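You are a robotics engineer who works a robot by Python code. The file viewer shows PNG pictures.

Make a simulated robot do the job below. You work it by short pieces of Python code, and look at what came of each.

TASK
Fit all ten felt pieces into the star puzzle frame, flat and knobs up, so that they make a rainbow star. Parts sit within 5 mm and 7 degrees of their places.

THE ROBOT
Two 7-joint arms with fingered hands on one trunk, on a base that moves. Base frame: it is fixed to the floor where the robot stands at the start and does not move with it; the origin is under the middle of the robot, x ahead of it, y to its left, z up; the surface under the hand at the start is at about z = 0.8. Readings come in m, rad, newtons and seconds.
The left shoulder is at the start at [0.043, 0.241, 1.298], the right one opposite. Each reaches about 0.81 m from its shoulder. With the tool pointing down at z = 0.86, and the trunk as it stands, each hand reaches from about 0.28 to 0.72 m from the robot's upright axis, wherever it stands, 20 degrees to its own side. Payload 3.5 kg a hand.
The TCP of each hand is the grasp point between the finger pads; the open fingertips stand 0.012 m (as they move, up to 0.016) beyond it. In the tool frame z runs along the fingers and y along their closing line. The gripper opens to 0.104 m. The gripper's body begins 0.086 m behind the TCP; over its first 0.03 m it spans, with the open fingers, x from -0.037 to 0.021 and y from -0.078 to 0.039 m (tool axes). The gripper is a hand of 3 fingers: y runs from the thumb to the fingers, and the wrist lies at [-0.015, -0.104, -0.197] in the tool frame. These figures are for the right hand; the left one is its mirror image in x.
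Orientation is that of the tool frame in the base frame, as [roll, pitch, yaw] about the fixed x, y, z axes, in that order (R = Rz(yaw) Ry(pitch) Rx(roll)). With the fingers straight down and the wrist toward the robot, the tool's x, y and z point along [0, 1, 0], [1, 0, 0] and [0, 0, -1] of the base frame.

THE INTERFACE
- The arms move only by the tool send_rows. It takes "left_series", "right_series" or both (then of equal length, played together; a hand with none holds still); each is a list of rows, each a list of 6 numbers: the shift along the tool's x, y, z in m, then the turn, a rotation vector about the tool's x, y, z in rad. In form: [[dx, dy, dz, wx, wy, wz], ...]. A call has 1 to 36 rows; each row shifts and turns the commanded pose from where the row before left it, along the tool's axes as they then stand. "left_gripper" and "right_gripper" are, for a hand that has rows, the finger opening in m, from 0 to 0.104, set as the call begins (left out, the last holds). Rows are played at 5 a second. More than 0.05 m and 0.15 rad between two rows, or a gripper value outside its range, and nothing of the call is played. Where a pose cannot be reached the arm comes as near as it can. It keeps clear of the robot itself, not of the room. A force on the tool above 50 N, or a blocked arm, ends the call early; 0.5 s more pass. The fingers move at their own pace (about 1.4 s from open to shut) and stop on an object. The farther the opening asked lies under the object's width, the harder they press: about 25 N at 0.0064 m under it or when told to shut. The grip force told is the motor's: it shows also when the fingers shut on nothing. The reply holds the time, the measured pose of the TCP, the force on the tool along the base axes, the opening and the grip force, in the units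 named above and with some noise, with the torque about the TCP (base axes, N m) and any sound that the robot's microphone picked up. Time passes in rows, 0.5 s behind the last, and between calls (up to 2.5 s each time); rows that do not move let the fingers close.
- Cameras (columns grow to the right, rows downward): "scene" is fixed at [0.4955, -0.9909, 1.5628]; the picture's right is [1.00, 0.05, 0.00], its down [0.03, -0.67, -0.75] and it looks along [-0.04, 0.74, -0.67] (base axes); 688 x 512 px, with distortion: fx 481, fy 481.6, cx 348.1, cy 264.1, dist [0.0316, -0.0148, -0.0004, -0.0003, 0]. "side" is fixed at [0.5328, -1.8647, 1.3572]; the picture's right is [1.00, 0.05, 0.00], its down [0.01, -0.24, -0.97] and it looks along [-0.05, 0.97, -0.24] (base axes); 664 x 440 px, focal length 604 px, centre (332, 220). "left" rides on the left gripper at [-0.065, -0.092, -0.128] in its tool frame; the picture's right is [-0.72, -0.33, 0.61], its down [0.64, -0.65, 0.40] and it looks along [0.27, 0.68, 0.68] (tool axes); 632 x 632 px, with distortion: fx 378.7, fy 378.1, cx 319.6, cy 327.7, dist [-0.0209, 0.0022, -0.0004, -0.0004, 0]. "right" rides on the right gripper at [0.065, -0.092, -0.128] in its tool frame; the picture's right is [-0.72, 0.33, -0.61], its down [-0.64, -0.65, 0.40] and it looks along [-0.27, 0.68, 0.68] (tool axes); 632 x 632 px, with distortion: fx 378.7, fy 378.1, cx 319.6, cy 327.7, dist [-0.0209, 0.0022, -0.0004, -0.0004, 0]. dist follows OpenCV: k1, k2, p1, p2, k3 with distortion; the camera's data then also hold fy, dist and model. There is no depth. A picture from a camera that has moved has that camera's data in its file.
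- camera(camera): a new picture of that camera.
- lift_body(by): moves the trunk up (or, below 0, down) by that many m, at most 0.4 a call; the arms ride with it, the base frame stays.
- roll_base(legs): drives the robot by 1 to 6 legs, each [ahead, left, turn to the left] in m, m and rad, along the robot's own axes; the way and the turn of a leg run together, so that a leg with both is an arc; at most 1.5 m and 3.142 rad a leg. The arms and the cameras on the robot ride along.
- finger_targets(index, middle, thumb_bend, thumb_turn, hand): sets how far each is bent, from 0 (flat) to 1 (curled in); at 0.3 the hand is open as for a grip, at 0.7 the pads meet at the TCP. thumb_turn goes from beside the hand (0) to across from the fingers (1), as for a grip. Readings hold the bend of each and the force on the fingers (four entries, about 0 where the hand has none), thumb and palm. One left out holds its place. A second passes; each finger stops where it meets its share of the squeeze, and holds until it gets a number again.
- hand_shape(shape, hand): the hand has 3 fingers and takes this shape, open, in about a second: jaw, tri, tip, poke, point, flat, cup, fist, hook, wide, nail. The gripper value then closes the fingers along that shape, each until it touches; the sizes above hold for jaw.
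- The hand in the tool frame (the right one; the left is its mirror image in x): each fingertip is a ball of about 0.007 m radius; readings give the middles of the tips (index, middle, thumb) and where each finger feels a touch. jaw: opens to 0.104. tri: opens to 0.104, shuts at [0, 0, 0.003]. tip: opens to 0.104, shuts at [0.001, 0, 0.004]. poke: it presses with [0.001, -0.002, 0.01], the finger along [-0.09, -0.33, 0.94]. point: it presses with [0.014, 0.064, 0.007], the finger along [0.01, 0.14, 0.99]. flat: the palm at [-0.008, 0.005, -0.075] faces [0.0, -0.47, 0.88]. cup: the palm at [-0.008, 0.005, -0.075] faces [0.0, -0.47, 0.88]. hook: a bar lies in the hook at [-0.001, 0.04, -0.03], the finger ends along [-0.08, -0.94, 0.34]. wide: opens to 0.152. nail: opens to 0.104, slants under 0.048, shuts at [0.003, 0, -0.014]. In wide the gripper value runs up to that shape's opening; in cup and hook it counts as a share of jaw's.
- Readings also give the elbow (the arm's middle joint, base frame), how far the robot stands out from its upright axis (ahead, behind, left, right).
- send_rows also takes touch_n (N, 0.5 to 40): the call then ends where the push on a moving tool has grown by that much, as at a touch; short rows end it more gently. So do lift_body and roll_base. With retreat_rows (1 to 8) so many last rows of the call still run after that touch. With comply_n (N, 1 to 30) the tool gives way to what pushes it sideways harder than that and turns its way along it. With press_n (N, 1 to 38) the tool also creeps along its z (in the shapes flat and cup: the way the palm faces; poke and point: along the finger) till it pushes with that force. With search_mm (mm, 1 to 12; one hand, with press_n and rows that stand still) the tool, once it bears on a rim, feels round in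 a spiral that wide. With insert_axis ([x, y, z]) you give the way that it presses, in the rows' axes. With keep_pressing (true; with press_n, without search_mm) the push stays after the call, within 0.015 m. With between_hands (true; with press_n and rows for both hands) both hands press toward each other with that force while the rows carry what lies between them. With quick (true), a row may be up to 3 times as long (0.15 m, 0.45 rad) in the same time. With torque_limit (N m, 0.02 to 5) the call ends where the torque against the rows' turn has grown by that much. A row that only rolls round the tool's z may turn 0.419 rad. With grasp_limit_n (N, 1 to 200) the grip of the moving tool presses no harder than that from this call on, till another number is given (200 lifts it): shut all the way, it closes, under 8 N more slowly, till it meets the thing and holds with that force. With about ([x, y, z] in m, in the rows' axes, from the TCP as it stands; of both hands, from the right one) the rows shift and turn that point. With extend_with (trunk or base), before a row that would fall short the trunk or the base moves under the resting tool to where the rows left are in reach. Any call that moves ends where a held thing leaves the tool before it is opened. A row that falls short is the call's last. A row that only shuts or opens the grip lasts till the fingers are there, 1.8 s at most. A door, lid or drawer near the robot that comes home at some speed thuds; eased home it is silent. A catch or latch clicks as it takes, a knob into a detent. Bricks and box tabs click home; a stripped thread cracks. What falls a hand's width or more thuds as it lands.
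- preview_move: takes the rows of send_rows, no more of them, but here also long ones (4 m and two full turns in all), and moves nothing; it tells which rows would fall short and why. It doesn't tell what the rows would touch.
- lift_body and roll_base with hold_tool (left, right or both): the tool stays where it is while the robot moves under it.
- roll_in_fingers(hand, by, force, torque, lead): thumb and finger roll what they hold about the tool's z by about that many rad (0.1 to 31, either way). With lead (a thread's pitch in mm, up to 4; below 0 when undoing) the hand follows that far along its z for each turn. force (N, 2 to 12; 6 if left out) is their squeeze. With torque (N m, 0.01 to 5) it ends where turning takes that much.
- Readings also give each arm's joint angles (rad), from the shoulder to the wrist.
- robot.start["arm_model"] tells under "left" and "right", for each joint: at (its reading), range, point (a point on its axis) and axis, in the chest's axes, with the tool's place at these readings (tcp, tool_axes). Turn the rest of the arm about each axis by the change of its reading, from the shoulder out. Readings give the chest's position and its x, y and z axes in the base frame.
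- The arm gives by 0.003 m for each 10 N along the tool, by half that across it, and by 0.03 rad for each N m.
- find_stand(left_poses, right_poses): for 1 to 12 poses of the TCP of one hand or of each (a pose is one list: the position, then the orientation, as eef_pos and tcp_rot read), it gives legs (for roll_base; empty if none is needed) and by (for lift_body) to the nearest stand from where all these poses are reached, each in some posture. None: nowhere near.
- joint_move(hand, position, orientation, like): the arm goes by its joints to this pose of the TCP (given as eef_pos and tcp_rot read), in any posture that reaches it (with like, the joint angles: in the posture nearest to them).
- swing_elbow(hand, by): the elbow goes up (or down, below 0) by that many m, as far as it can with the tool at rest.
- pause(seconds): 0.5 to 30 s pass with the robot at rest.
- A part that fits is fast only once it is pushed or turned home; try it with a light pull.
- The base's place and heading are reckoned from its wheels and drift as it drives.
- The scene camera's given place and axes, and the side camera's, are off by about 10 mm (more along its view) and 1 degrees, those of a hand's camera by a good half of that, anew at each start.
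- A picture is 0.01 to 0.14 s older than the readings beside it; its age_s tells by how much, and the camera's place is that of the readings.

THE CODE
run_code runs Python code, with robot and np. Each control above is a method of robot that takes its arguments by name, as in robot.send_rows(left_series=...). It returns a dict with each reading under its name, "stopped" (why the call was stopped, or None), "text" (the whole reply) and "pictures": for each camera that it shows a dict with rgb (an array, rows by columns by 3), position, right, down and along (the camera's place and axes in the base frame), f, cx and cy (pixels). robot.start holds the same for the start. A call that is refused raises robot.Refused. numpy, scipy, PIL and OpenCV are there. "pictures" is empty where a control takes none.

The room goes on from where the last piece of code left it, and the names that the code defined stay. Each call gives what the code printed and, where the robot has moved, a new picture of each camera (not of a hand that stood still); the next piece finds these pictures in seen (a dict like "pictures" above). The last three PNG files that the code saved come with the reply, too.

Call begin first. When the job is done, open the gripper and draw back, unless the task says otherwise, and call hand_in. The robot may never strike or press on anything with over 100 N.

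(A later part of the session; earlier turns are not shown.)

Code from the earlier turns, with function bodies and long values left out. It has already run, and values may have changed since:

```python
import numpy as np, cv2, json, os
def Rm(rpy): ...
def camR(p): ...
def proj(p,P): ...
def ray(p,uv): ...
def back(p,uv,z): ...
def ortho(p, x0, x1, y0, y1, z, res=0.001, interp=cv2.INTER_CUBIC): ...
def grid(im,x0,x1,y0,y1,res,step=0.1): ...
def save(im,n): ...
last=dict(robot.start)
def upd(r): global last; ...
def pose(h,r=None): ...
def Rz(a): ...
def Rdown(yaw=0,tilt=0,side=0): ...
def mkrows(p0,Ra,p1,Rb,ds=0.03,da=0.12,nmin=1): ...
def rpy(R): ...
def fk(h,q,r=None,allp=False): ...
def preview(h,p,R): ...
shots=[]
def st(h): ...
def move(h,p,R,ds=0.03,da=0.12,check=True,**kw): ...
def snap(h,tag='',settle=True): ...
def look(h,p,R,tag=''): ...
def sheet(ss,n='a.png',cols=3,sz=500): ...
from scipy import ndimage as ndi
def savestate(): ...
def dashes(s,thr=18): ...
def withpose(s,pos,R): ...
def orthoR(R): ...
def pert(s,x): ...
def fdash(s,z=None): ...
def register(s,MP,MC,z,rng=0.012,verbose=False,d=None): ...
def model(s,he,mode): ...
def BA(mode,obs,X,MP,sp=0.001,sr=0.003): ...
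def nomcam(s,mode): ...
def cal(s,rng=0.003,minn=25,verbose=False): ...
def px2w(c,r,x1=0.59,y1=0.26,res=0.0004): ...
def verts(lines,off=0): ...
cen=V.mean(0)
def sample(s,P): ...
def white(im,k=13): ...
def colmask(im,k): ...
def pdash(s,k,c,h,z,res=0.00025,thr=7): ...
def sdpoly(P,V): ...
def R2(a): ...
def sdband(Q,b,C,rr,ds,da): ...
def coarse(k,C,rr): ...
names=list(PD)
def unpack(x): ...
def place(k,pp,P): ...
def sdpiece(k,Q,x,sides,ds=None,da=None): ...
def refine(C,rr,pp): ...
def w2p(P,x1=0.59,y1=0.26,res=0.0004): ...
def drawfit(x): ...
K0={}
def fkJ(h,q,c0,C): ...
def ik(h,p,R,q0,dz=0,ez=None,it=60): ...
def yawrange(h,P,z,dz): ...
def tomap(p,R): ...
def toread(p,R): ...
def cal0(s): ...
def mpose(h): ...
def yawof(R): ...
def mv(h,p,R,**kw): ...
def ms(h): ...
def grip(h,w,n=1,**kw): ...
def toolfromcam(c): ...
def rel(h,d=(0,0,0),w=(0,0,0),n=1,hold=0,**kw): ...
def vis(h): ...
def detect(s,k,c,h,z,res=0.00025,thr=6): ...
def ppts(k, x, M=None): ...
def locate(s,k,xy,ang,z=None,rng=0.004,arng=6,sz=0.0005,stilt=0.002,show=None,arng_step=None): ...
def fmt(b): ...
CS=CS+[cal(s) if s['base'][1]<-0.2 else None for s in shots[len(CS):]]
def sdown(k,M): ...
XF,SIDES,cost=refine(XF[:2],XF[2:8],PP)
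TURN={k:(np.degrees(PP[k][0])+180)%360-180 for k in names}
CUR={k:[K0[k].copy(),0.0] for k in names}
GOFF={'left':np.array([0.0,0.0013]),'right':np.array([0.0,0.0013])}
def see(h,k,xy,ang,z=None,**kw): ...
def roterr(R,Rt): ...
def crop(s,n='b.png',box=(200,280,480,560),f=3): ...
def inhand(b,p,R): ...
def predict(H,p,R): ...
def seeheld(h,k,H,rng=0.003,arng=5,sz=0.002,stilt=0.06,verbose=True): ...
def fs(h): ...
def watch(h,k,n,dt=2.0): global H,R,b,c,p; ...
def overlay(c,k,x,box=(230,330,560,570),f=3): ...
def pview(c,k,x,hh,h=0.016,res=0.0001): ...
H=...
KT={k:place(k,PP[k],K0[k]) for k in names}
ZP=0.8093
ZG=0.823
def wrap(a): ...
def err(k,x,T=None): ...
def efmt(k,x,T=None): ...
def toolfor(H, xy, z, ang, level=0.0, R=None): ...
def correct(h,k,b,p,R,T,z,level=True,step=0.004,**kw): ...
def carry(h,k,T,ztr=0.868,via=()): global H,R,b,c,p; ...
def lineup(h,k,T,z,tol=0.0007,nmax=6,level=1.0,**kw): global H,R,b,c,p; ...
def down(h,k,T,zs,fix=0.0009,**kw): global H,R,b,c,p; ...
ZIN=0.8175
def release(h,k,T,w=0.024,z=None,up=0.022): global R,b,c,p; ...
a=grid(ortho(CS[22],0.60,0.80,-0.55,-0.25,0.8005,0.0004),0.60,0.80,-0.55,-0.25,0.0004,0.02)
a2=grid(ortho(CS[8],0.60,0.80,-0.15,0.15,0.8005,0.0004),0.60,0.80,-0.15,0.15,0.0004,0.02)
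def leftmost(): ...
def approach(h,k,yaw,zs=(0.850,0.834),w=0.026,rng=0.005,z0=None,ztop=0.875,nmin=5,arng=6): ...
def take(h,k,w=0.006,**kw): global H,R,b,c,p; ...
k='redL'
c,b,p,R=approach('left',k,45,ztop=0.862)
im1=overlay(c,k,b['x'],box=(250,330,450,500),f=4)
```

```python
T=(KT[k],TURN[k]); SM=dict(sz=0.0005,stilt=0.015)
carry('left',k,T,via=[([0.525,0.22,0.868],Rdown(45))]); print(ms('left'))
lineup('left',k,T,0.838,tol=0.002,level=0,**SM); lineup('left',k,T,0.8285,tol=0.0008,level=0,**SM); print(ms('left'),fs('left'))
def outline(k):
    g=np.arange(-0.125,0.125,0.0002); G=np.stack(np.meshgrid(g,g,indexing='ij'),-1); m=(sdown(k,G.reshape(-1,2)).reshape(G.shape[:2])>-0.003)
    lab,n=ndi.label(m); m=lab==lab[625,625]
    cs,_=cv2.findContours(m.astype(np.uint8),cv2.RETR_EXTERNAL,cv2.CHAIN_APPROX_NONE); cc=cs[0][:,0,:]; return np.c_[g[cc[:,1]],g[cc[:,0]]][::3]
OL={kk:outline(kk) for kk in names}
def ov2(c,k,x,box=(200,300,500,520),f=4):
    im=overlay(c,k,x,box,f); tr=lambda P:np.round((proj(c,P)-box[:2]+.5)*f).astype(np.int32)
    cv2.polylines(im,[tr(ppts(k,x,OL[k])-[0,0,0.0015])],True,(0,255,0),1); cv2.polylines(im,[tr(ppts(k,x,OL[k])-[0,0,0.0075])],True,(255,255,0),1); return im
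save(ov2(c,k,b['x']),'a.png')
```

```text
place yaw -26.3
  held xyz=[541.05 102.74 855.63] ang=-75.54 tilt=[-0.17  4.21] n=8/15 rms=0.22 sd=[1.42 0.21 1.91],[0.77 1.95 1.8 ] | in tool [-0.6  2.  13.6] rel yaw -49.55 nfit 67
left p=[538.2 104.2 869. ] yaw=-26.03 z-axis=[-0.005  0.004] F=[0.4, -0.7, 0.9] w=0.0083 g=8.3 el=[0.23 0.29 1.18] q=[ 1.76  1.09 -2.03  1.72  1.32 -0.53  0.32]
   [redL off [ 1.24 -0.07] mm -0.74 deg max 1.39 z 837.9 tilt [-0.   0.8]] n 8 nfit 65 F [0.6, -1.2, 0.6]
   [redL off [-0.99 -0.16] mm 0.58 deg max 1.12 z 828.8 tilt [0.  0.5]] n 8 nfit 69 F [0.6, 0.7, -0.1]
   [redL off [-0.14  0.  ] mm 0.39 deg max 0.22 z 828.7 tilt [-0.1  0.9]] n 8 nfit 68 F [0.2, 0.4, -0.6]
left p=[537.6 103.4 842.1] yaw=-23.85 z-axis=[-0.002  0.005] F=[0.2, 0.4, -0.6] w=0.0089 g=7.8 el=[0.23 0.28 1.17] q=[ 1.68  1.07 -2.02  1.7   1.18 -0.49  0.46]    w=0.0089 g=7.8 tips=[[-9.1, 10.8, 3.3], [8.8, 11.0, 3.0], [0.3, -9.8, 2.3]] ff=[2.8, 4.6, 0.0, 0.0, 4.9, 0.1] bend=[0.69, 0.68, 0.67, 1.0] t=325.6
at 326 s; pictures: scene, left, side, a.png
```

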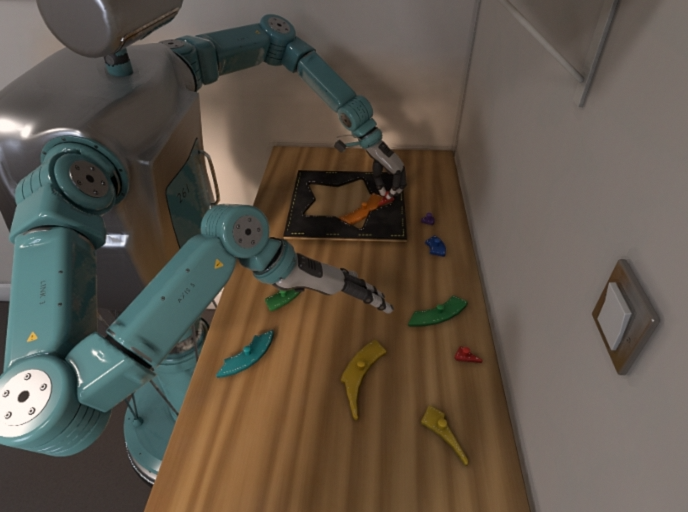

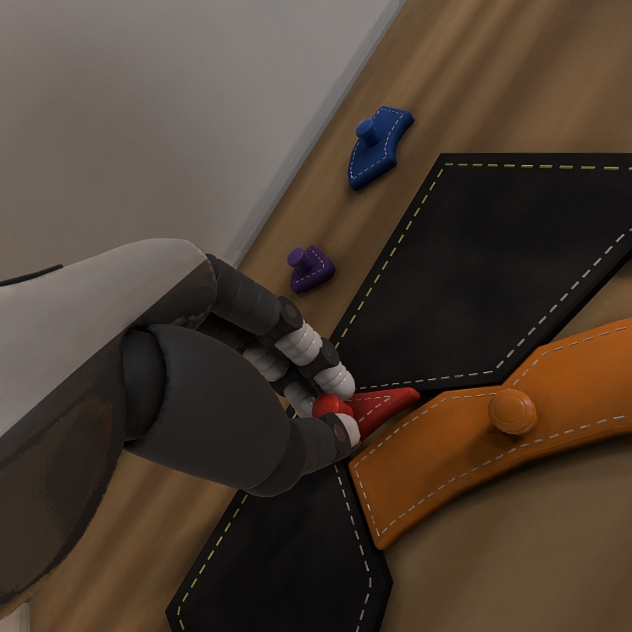

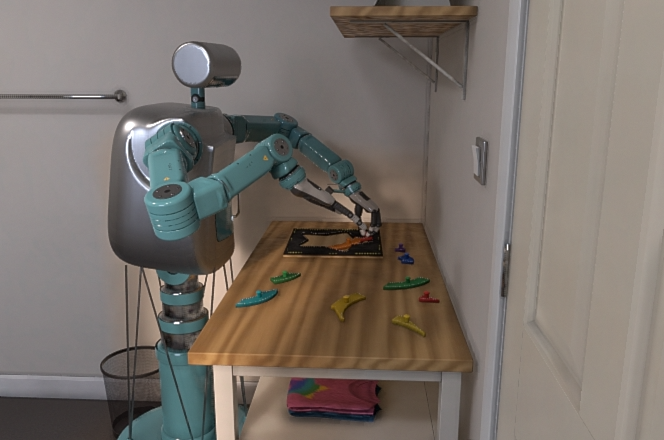

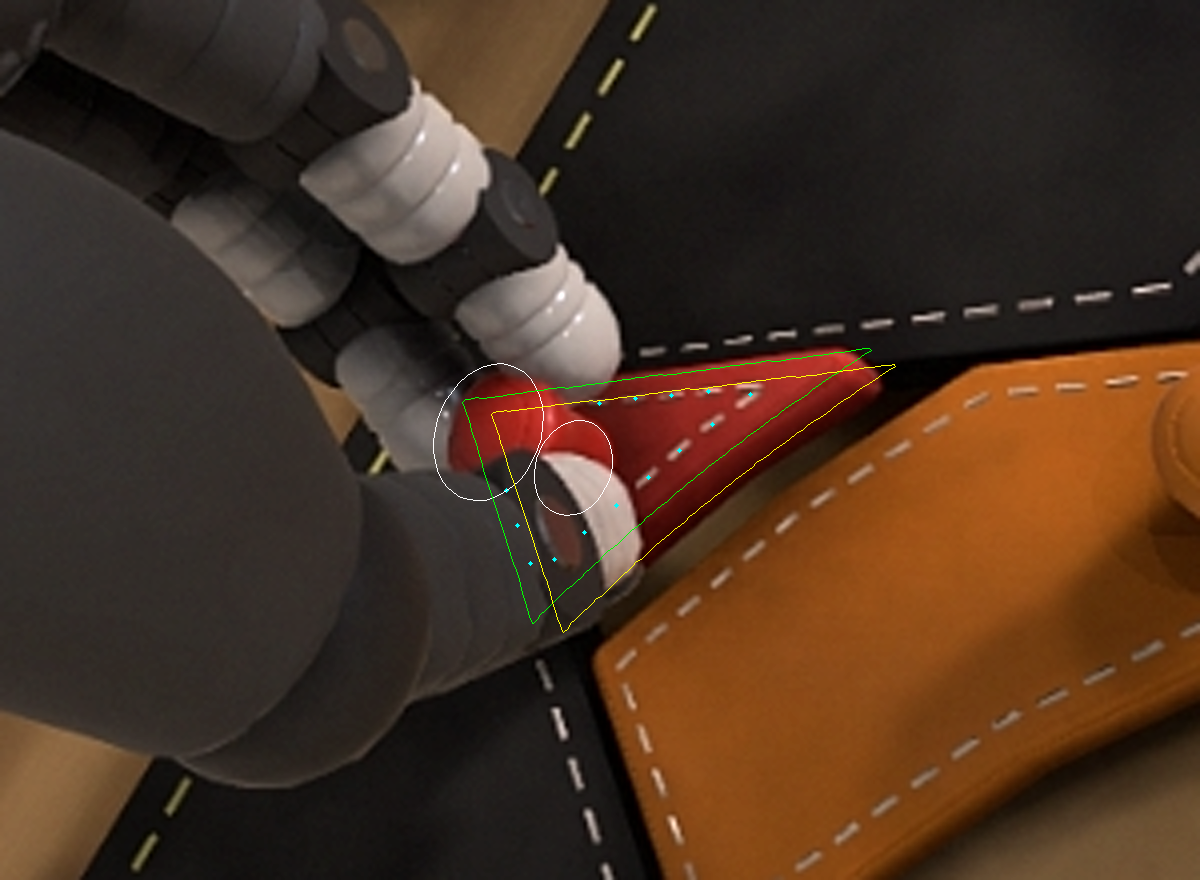

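```python
down('left',k,T,(0.8235,0.820,0.8175,0.8165),fix=0.0012,**SM)
save(ov2(c,k,b['x']),'a.png')
```

```text
[redL off [-0.09 -0.3 ] mm -0.32 deg max 0.34 z 823.0 tilt [-0.2  2. ]] n 8 tool z 836.7 F [-0.02, -0.06, 0.03] g 7.6
   [redL off [ 0.22 -0.08] mm -0.30 deg max 0.29 z 820.1 tilt [-0.3  2.6]] n 8 tool z 833.8 F [-0.23, 0.1, -0.15] g 6.5
   [redL off [ 0.16 -0.14] mm 0.67 deg max 0.50 z 818.2 tilt [-0.1  2.1]] n 8 tool z 831.9 F [-1.01, 0.26, 0.45] g 6.8
STOPPED stopped in row 2 (left hand): the force on the tool changed by as much as was asked; the commanded pose now lies on the row's line, as far along as the tool got
   [redL off [0.27 0.13] mm 1.88 deg max 0.95 z 818.0 tilt [-0.   0.6]] n 7 tool z 831.7 F [-0.44, -0.37, 0.92] g 8.1
at 334 s; pictures: scene, left, side, a.png
```

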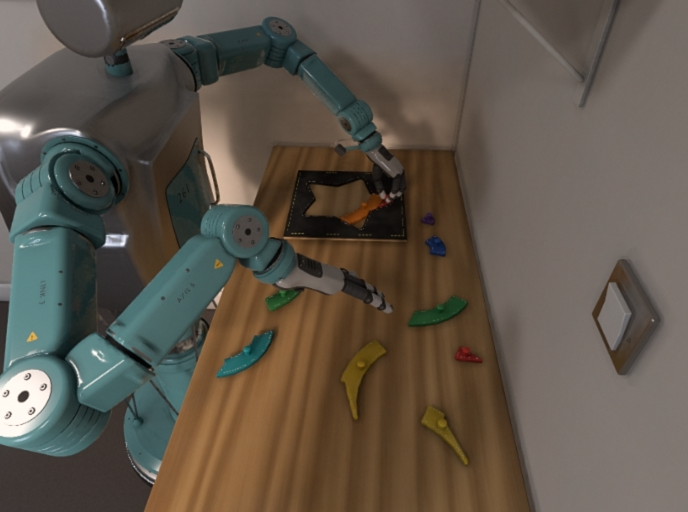

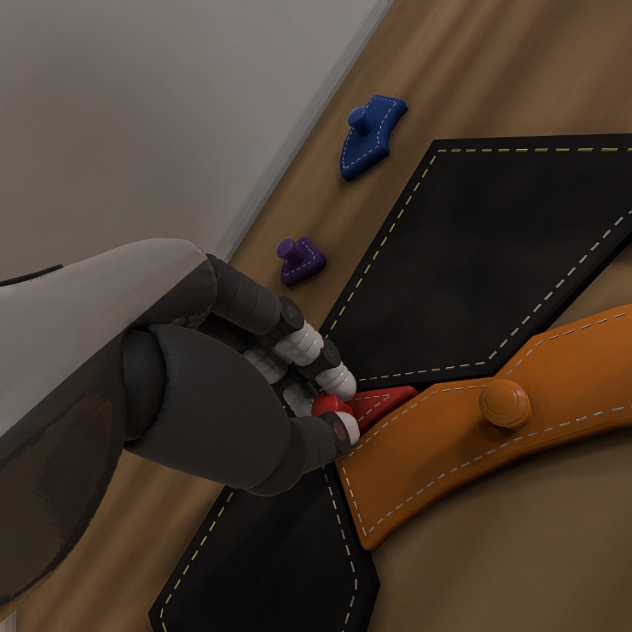

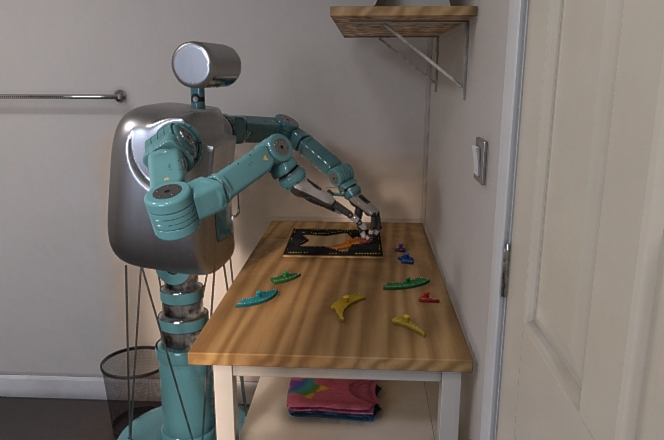

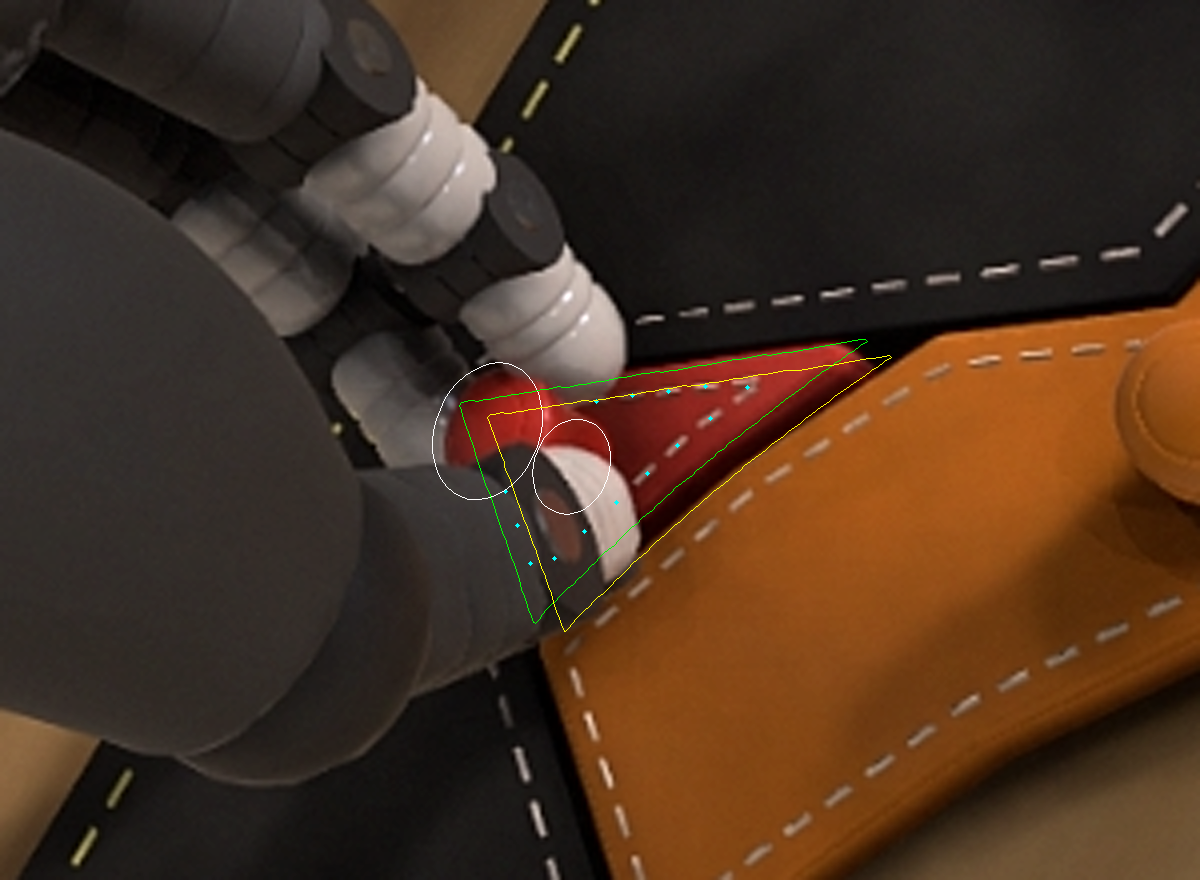

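```python
release('left',k,T)
mv('left',[0.52,0.085,0.885],Rdown(10)); c,b,p,R=see('left',k,*CUR[k],ZIN); print(efmt(k,b['x'],T),fmt(b))
save(ortho(c,0.44,0.59,-0.02,0.18,0.8165,0.0002),'b.png')
k='purple'; c,b,p,R=approach('left',k,45); im1=ov2(c,k,b['x'],box=(250,330,450,500))
take('left',k,sz=0.0005,stilt=0.02); save(np.hstack([im1,ov2(c,k,b['x'],box=(250,330,450,500))]),'a.png')
```

```text
open [redL off [-0.06  0.12] mm -0.28 deg max 0.25 z 818.1 tilt [-1.2  0.8]] n 9    w=0.0251 g=0.0 tips=[[-8.8, 19.2, 4.8], [9.3, 18.9, 4.8], [-0.1, -19.3, 2.2]] ff=[0.0, 0.0, 0.1, 0.0, 0.0, 0.0] bend=[0.61, 0.61, 0.6, 1.0] t=336.1
  up   [redL off [-0.43  0.07] mm 0.31 deg max 0.49 z 818.8 tilt [-1.1  0.4]] n 10
[redL off [0.31 0.19] mm 1.48 deg max 0.81 z 817.6 tilt [0. 0.]] xyz=[541.44 102.39 817.61] ang=-71.86 tilt=[0.01 0.  ] n=9/22 rms=0.24 sd=[0.26 0.26 0.51],[0.69 0.12 0.11]
  see xyz=[650.53  37.36 809.29] ang=0.10 tilt=[ 0. -0.] n=8/15 rms=0.18 sd=[0.11 0.28 0.46],[0.47 0.11 0.11] tool [650.2  36.8 851.7] nfit 54
  see xyz=[650.59  37.53 809.08] ang=0.08 tilt=[-0.   -0.01] n=7/11 rms=0.29 sd=[0.12 0.36 0.54],[0.55 0.11 0.12] tool [649.2  36.9 833.7] nfit 44
  see xyz=[650.5   37.39 809.31] ang=-0.15 tilt=[-0.01 -0.01] n=6/11 rms=0.19 sd=[0.11 0.34 0.49],[0.5  0.11 0.12] tool [649.3  35.3 823.4] knob in tool [ 0.7  2.5 14.1]
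left p=[649.4  35.7 823.7] yaw=45.25 z-axis=[ 0.002 -0.007] F=[-0.1, 0.2, 0.5] w=0.0277 g=0.0 el=[0.35 0.12 1.12] q=[ 1.48  0.39 -1.77  1.08  0.83 -1.25  1.74]
  held xyz=[652.24  35.96 809.65] ang=-1.95 tilt=[ 0.5 -0.2] n=5/6 rms=0.28 sd=[0.24 0.39 0.49],[1.2  1.27 1.05] | in tool [-1.5  2.5 14.1] rel yaw -47.28 nfit 39
   w=0.0065 g=2.7 tips=[[-8.6, 10.6, 3.9], [9.5, 9.8, 4.1], [-0.8, -10.6, 2.9]] ff=[2.6, 0.8, 0.0, 0.0, 2.5, 0.0] bend=[0.66, 0.68, 0.67, 1.0] t=350.5
  held xyz=[651.34  37.03 819.33] ang=0.98 tilt=[ 0.59 -0.68] n=5/6 rms=0.25 sd=[0.24 0.41 0.5 ],[1.3  1.32 1.27] | in tool [-1.   2.4 14. ] rel yaw -44.33 nfit 46
   w=0.0071 g=5.2 tips=[[-9.0, 11.1, 4.1], [9.1, 9.9, 3.2], [0.6, -11.7, 2.8]] ff=[2.5, 1.3, 0.0, 0.1, 2.9, 0.0] bend=[0.67, 0.68, 0.67, 1.0] t=354.2
at 354 s; pictures: scene, left, side, b.png, a.png
```

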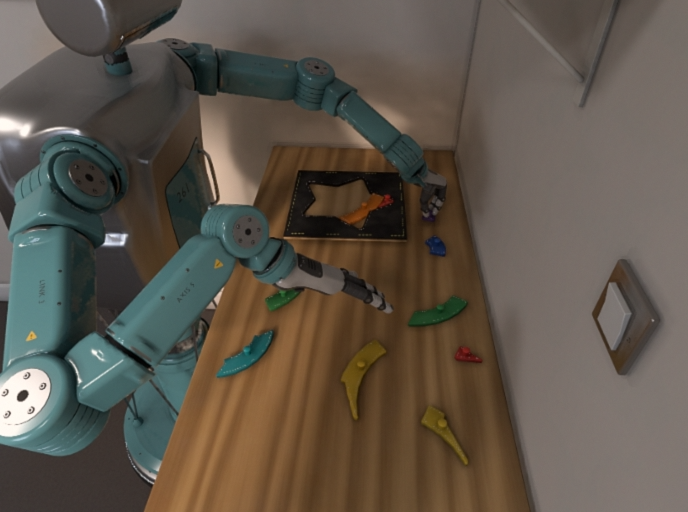

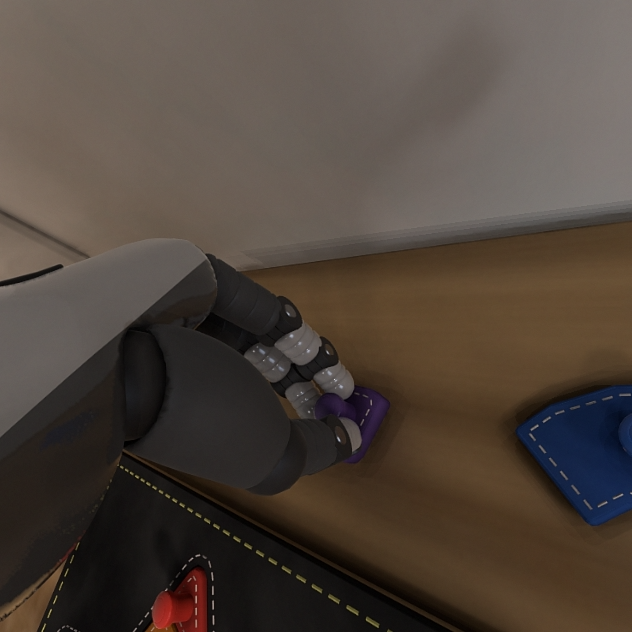

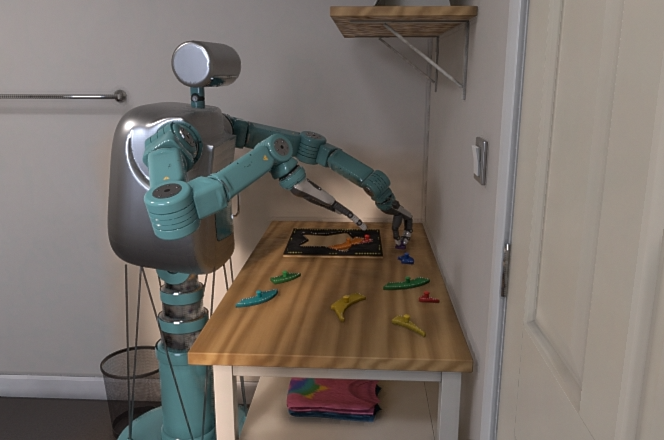

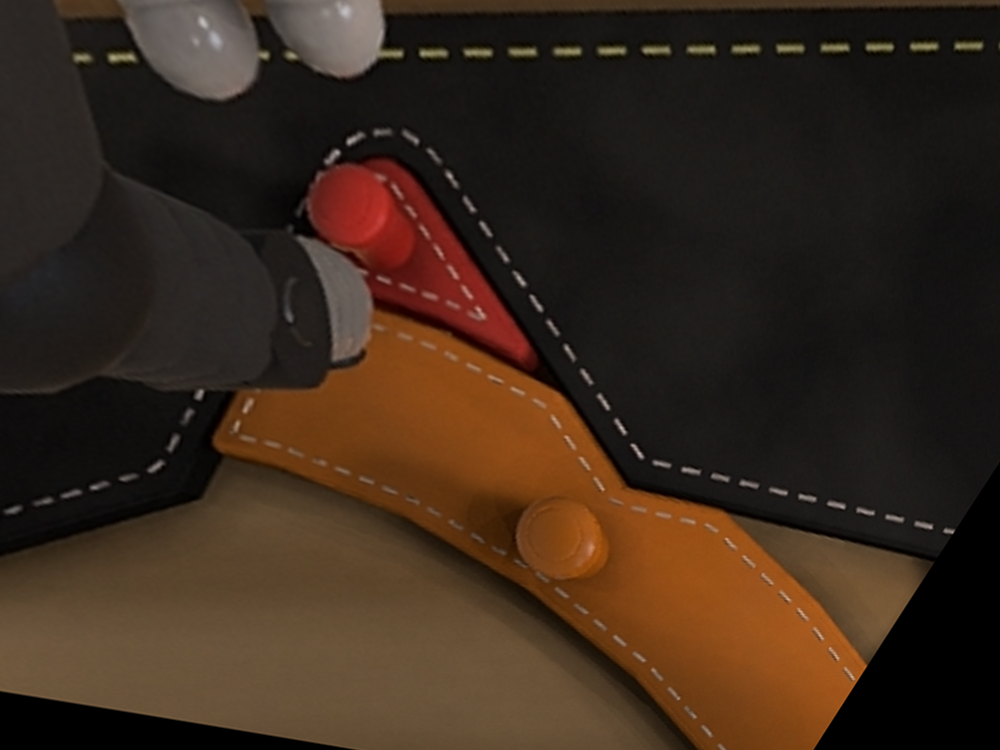

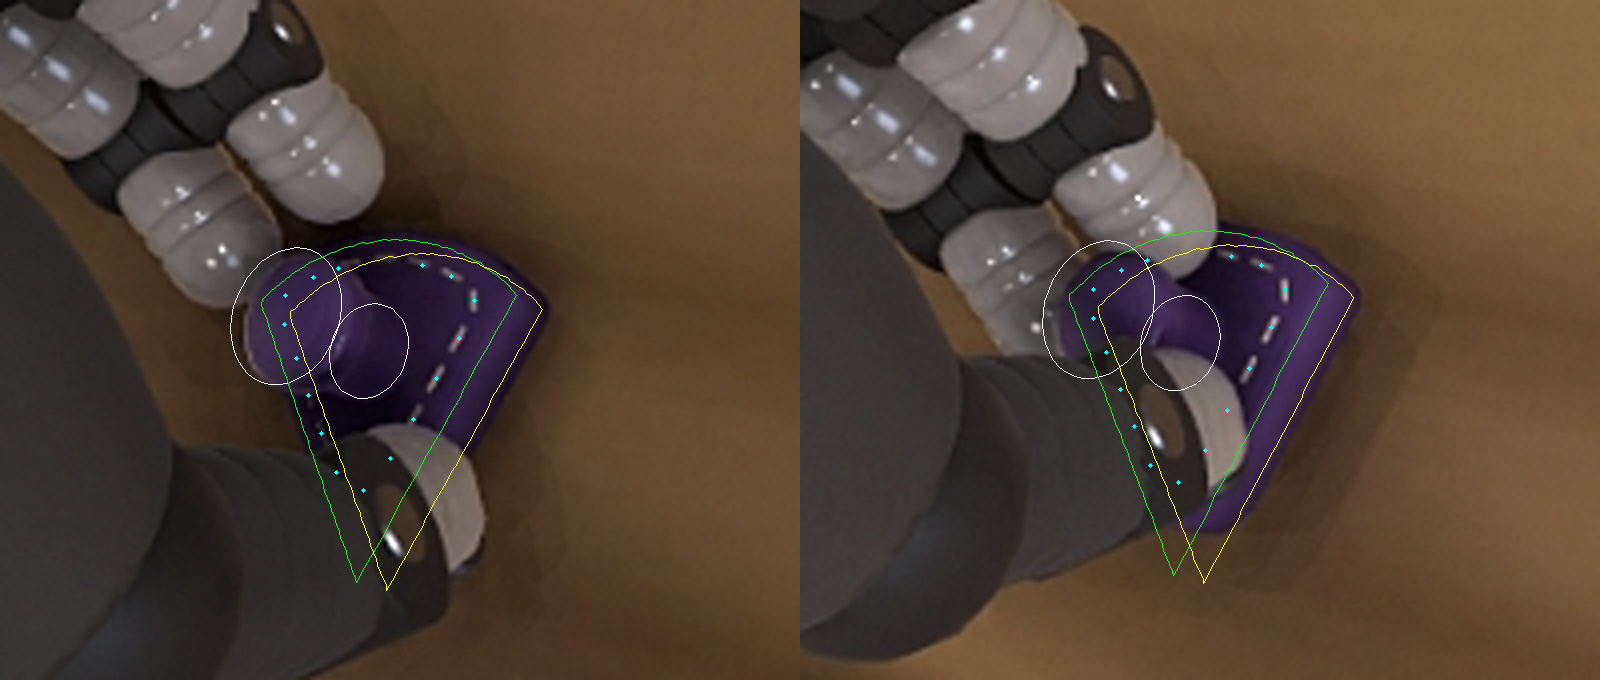

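```python
def carry(h,k,T,ztr=0.868,via=(),**kw):
    global H,c,b,p,R
    p,R=mpose(h); rel(h,(0,0,ztr-p[2]),n=5)
    pt,Rt=toolfor(H,T[0],0,T[1]); pt[2]=ztr; print('  place yaw',round(yawof(Rt),1))
    for v in via: mv(h,v[0],v[1],ds=0.02,da=0.08)
    mv(h,pt,Rt,ds=0.02,da=0.08); c,b,p,R,H=seeheld(h,k,H,arng=10,**kw)
U=(cen-XF[:2])/np.linalg.norm(cen-XF[:2])
T=(KT[k]-0.0004*U,TURN[k]); SM=dict(sz=0.0004,stilt=0.012)
carry('left',k,T,via=[([0.48,0.12,0.87],Rdown(25))],**SM); print(ms('left'),leftmost())
lineup('left',k,T,0.838,tol=0.002,level=0,**SM); lineup('left',k,T,0.827,tol=0.0007,level=0,**SM); print(ms('left'),fs('left'))
save(ov2(c,k,b['x']),'a.png')
```

```text
place yaw -6.3
  held xyz=[333.25 170.36 856.33] ang=-50.37 tilt=[ 0.05 -0.07] n=5/8 rms=0.19 sd=[0.33 0.18 0.4 ],[1.09 0.67 0.67] | in tool [-1.5  2.2 14.1] rel yaw -44.41 nfit 140
left p=[330.4 172.5 870.5] yaw=-5.92 z-axis=[-0.006  0.002] F=[0.4, -0.6, -0.3] w=0.0062 g=5.9 el=[0.01 0.32 1.18] q=[ 1.5   1.84 -1.92  2.43  0.64 -0.68  0.89] 0.40262999999999993
   [purple off [ 0.52 -1.5 ] mm -0.09 deg max 1.61 z 837.1 tilt [ 0.  -0.2]] n 5 nfit 147 F [0.1, -1.1, -0.1]
   [purple off [-0.41 -0.14] mm -0.44 deg max 0.53 z 826.6 tilt [-0.  -0.3]] n 5 nfit 144 F [0.0, -0.4, 0.6]
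left p=[330.1 173.3 840. ] yaw=-6.32 z-axis=[-0.004  0.001] F=[0.0, -0.4, 0.6] w=0.0074 g=3.9 el=[0.03 0.33 1.18] q=[ 1.48  1.78 -2.02  2.37  0.48 -0.62  1.  ]    w=0.0074 g=3.9 tips=[[-9.0, 11.1, 4.1], [8.2, 9.4, 4.8], [0.0, -11.2, 2.4]] ff=[2.1, 1.6, 0.1, 0.0, 2.2, 0.1] bend=[0.67, 0.69, 0.67, 1.0] t=364.6
at 365 s; pictures: scene, left, side, a.png
```

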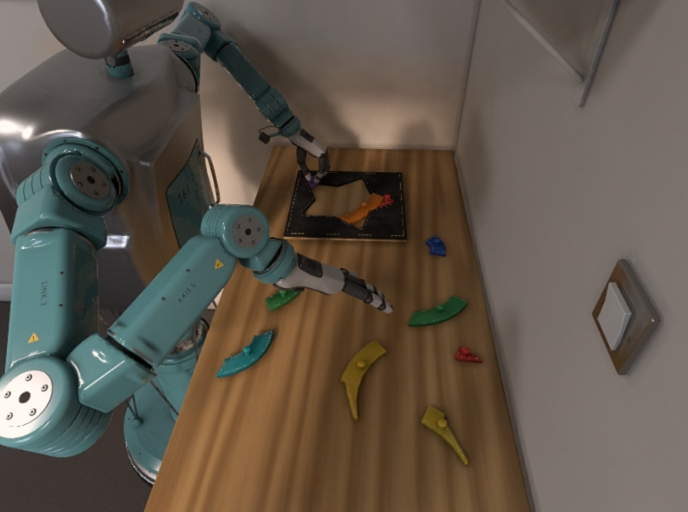

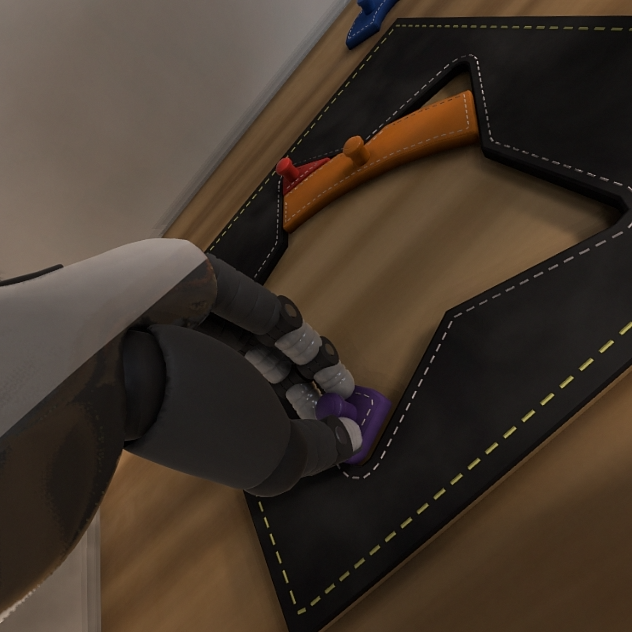

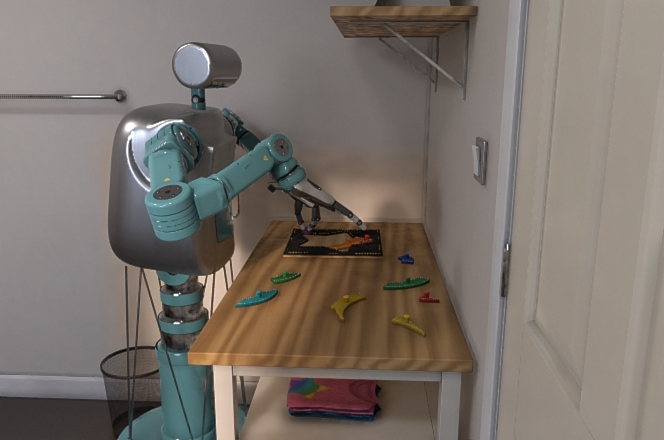

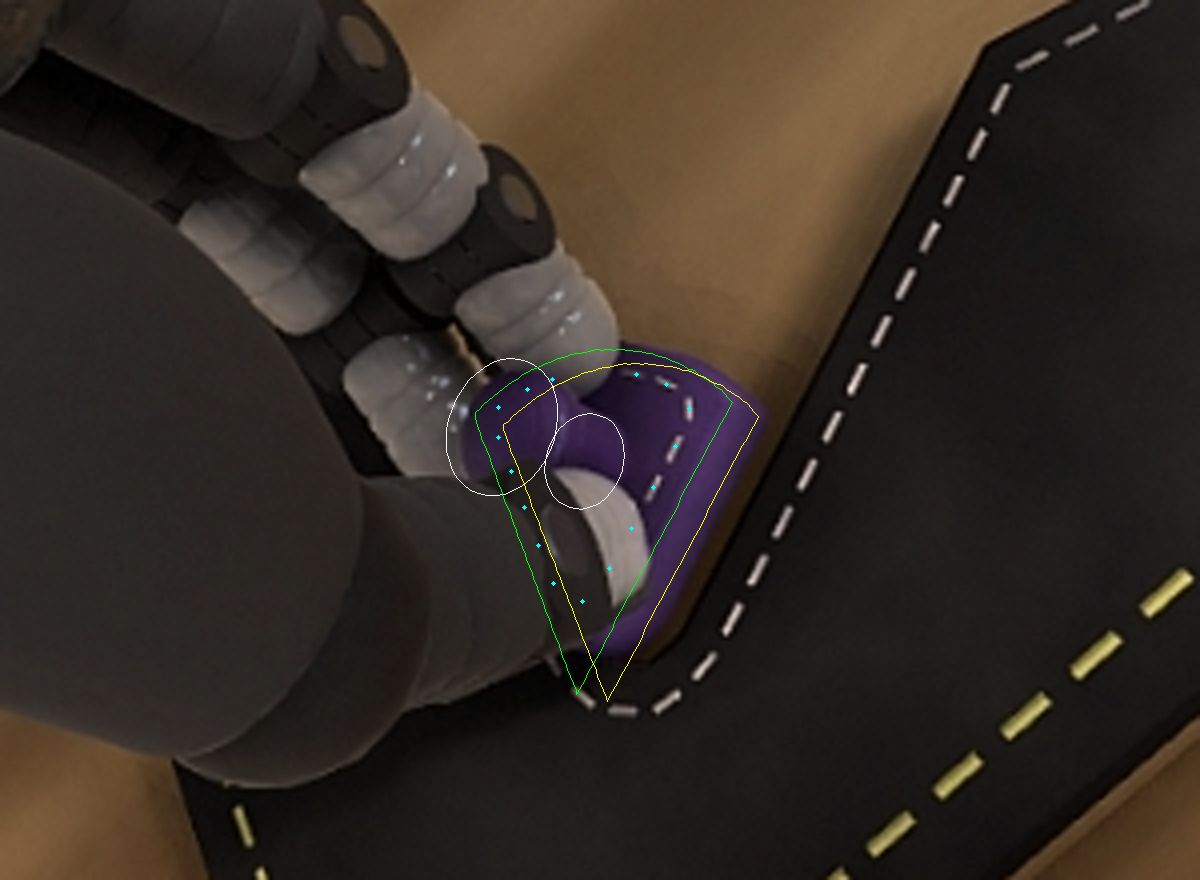

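```python
down('left',k,T,(0.8225,0.8195,0.8175,0.8165),fix=0.001,**SM); im1=ov2(c,k,b['x'],box=(250,330,450,500))
if b['x'][2]<0.8192:
    release('left',k,T)
    mv('left',[0.36,0.13,0.885],Rdown(20)); c,b,p,R=see('left',k,*CUR[k],ZIN); print(efmt(k,b['x'],T),fmt(b)); CUR[k]=[b['x'][:2],np.degrees(b['x'][3])]
    save(ortho(c,0.29,0.40,0.10,0.22,0.8165,0.00015),'b.png')
save(im1,'a.png')
```

```text
[purple off [-0.73 -0.33] mm -0.72 deg max 0.95 z 823.2 tilt [ 0.  -0.2]] n 5 tool z 837.2 F [-0.09, 0.69, 0.26] g 4.2
   [purple off [1.18 0.42] mm -1.51 deg max 1.61 z 820.6 tilt [-0.1 -0.2]] n 5 tool z 834.6 F [1.28, 0.92, 2.63] g 4.0
at 369 s; pictures: scene, left, side, a.png
```

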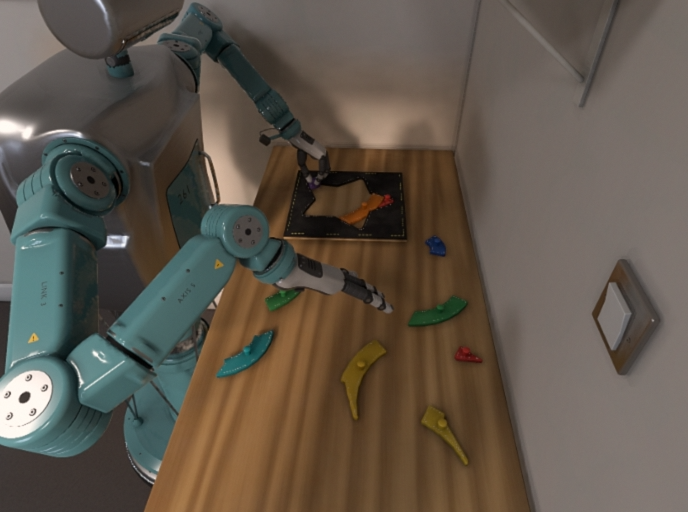

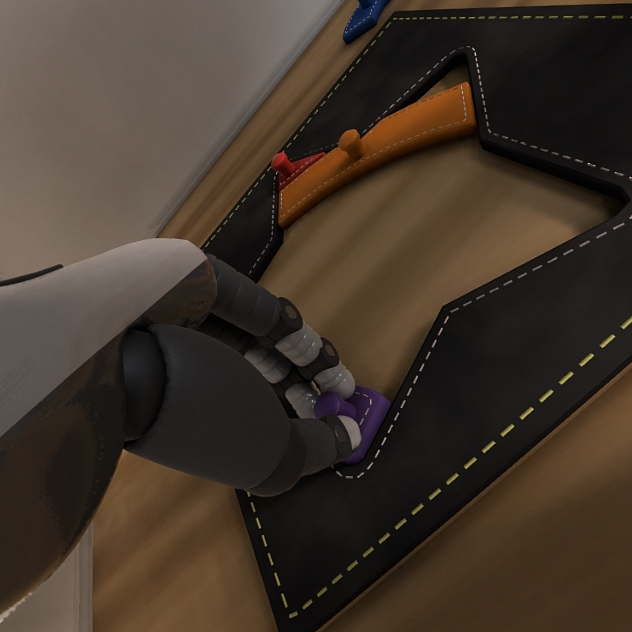

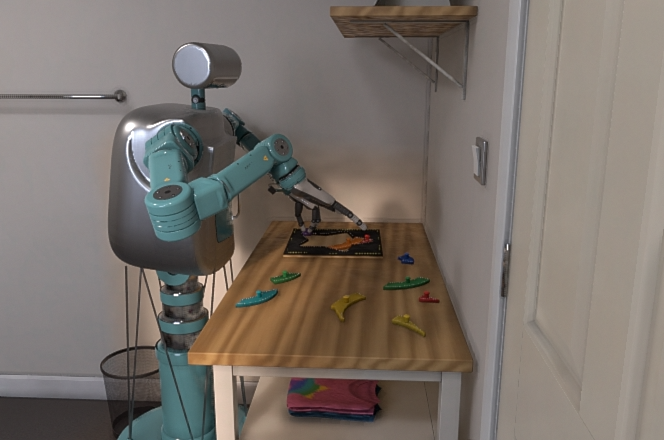

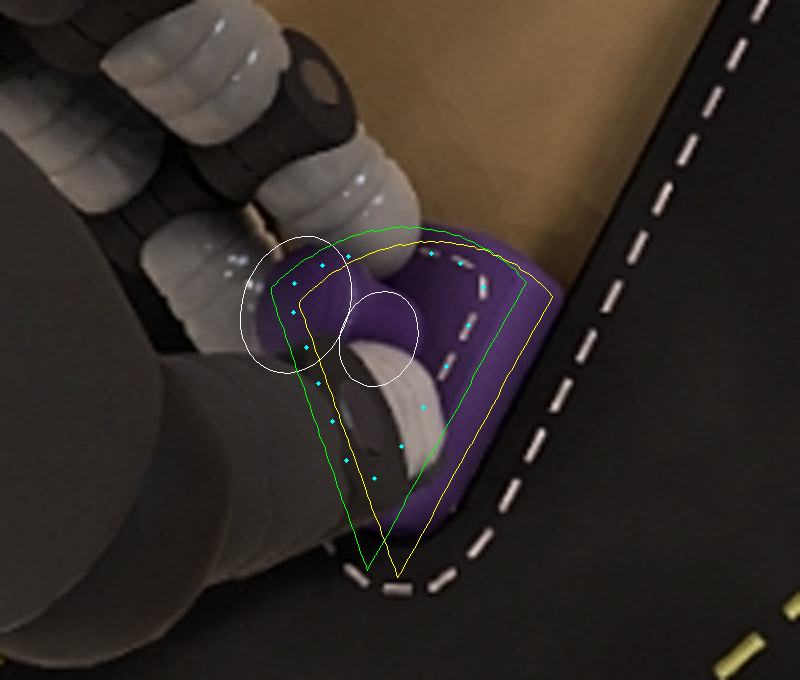

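```python
def probe(h,k,T,**kw):
    global c,b,p,R,H
    upd(robot.pause(seconds=1.0)); F=last[h+'_mean force']; tq=last[h+'_wrist_torque']
    c,b,p,R,H=seeheld(h,k,H,arng=8,verbose=False,**kw); print('  ',efmt(k,b['x'],T),'tool',(p*1000).round(1),'F',F,'tq',tq,'ff',last[h+'_finger forces'],'in tool',(H[0]*1000).round(1))
probe('left',k,T,**SM); print(ms('left'),last['stands out'])
rel('left',(0,0,0.002),n=2); probe('left',k,T,**SM)
save(np.hstack([ov2(cal(shots[-5]),k,b['x']*0+[0,0,0,0,0,0],box=(250,330,450,500)),cv2.resize(c['rgb'][330:500,250:450],None,fx=4,fy=4,interpolation=cv2.INTER_CUBIC)*2]),'a.png')
```

```text
[purple off [1.14 0.43] mm -1.68 deg max 1.62 z 820.7 tilt [-0.1 -0.2]] tool [332.4 173.3 834.6] F [1.41, 0.34, 2.24] tq [-0.01, -0.03, 0.02] ff [3.2, 2.3, 0.0, 0.0, 3.0, 0.0] in tool [-1.1  2.8 13.9]
left p=[332.8 174.2 834.3] yaw=-6.32 z-axis=[-0.004  0.001] F=[0.8, 0.7, 2.9] w=0.007 g=2.3 el=[0.03 0.33 1.18] q=[ 1.48  1.77 -2.04  2.35  0.44 -0.61  1.03] [0.541, 0.24, 0.609, 0.592]
   [purple off [0.99 0.5 ] mm -1.75 deg max 1.55 z 821.5 tilt [-0.  -0.1]] tool [332.3 173.5 835.4] F [0.16, -0.13, 0.11] tq [0.03, -0.01, 0.02] ff [3.0, 1.8, 0.1, 0.0, 4.2, 0.1] in tool [-1.2  2.7 13.9]
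at 373 s; pictures: scene, side, a.png
```

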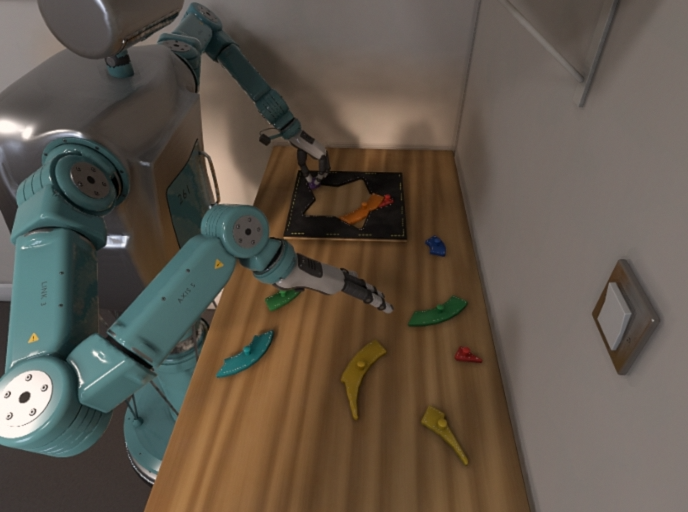

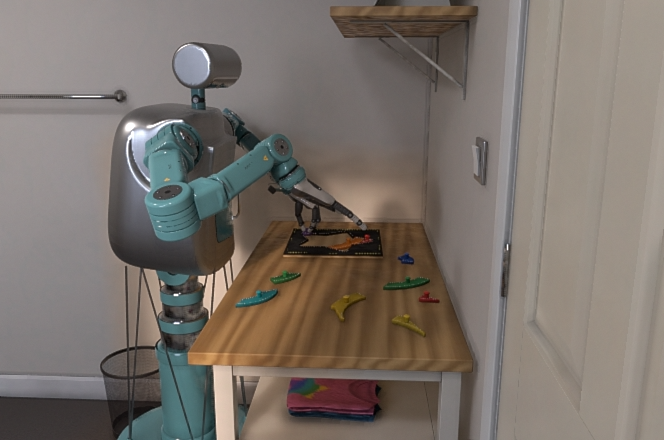

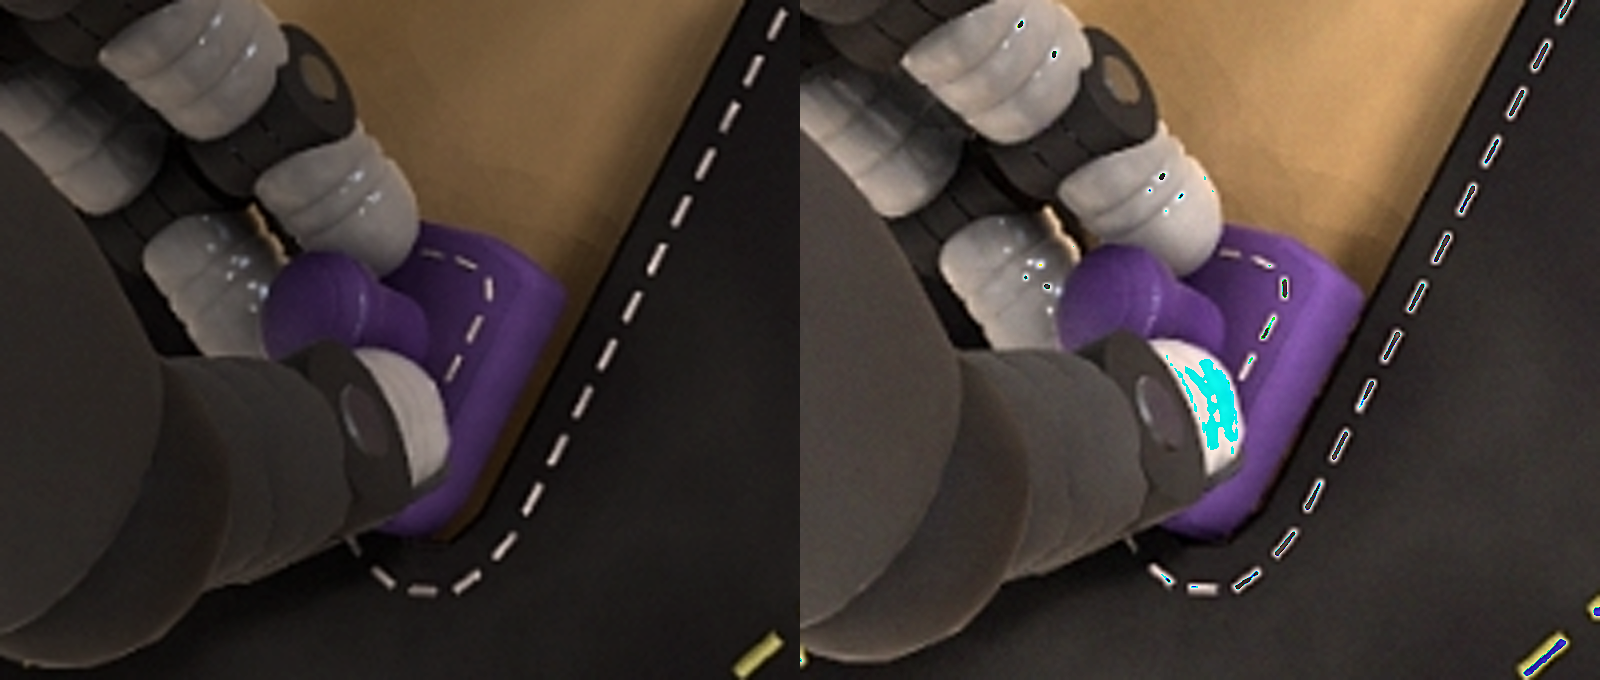

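```python
T2=(KT[k]+0.003*U,TURN[k])
correct('left',k,b,p,R,T2,0.8225,level=0,step=0.0015,touch_n=3); probe('left',k,T,**SM)
down('left',k,T2,(0.820,0.818,0.8165),fix=0.0015,**SM)
save(ov2(c,k,b['x'],box=(250,330,450,500)),'a.png')
```

```text
[purple off [ 2.61 -2.02] mm 1.60 deg max 3.69 z 822.6 tilt [-0.1 -0.3]] tool [334.5 171.1 836.5] F [0.0, -0.12, -0.06] tq [0.0, 0.0, -0.01] ff [1.7, 0.9, 0.0, 0.0, 1.9, 0.1] in tool [-1.5  2.2 13.9]
   [purple off [-0.67 -0.21] mm -0.71 deg max 0.86 z 820.6 tilt [ 0.1 -0.2]] n 5 tool z 834.5 F [0.46, 0.03, -0.03] g 1.4
   [purple off [-0.04  0.03] mm 0.31 deg max 0.13 z 817.1 tilt [-0.  -0.2]] n 5 tool z 831.0 F [-0.16, -0.06, 0.23] g 5.9
   [purple off [0.59 0.15] mm 0.59 deg max 0.74 z 817.1 tilt [-0.1 -0.4]] n 5 tool z 830.9 F [-0.14, -0.36, 0.15] g 1.1
at 381 s; pictures: scene, left, side, a.png
```

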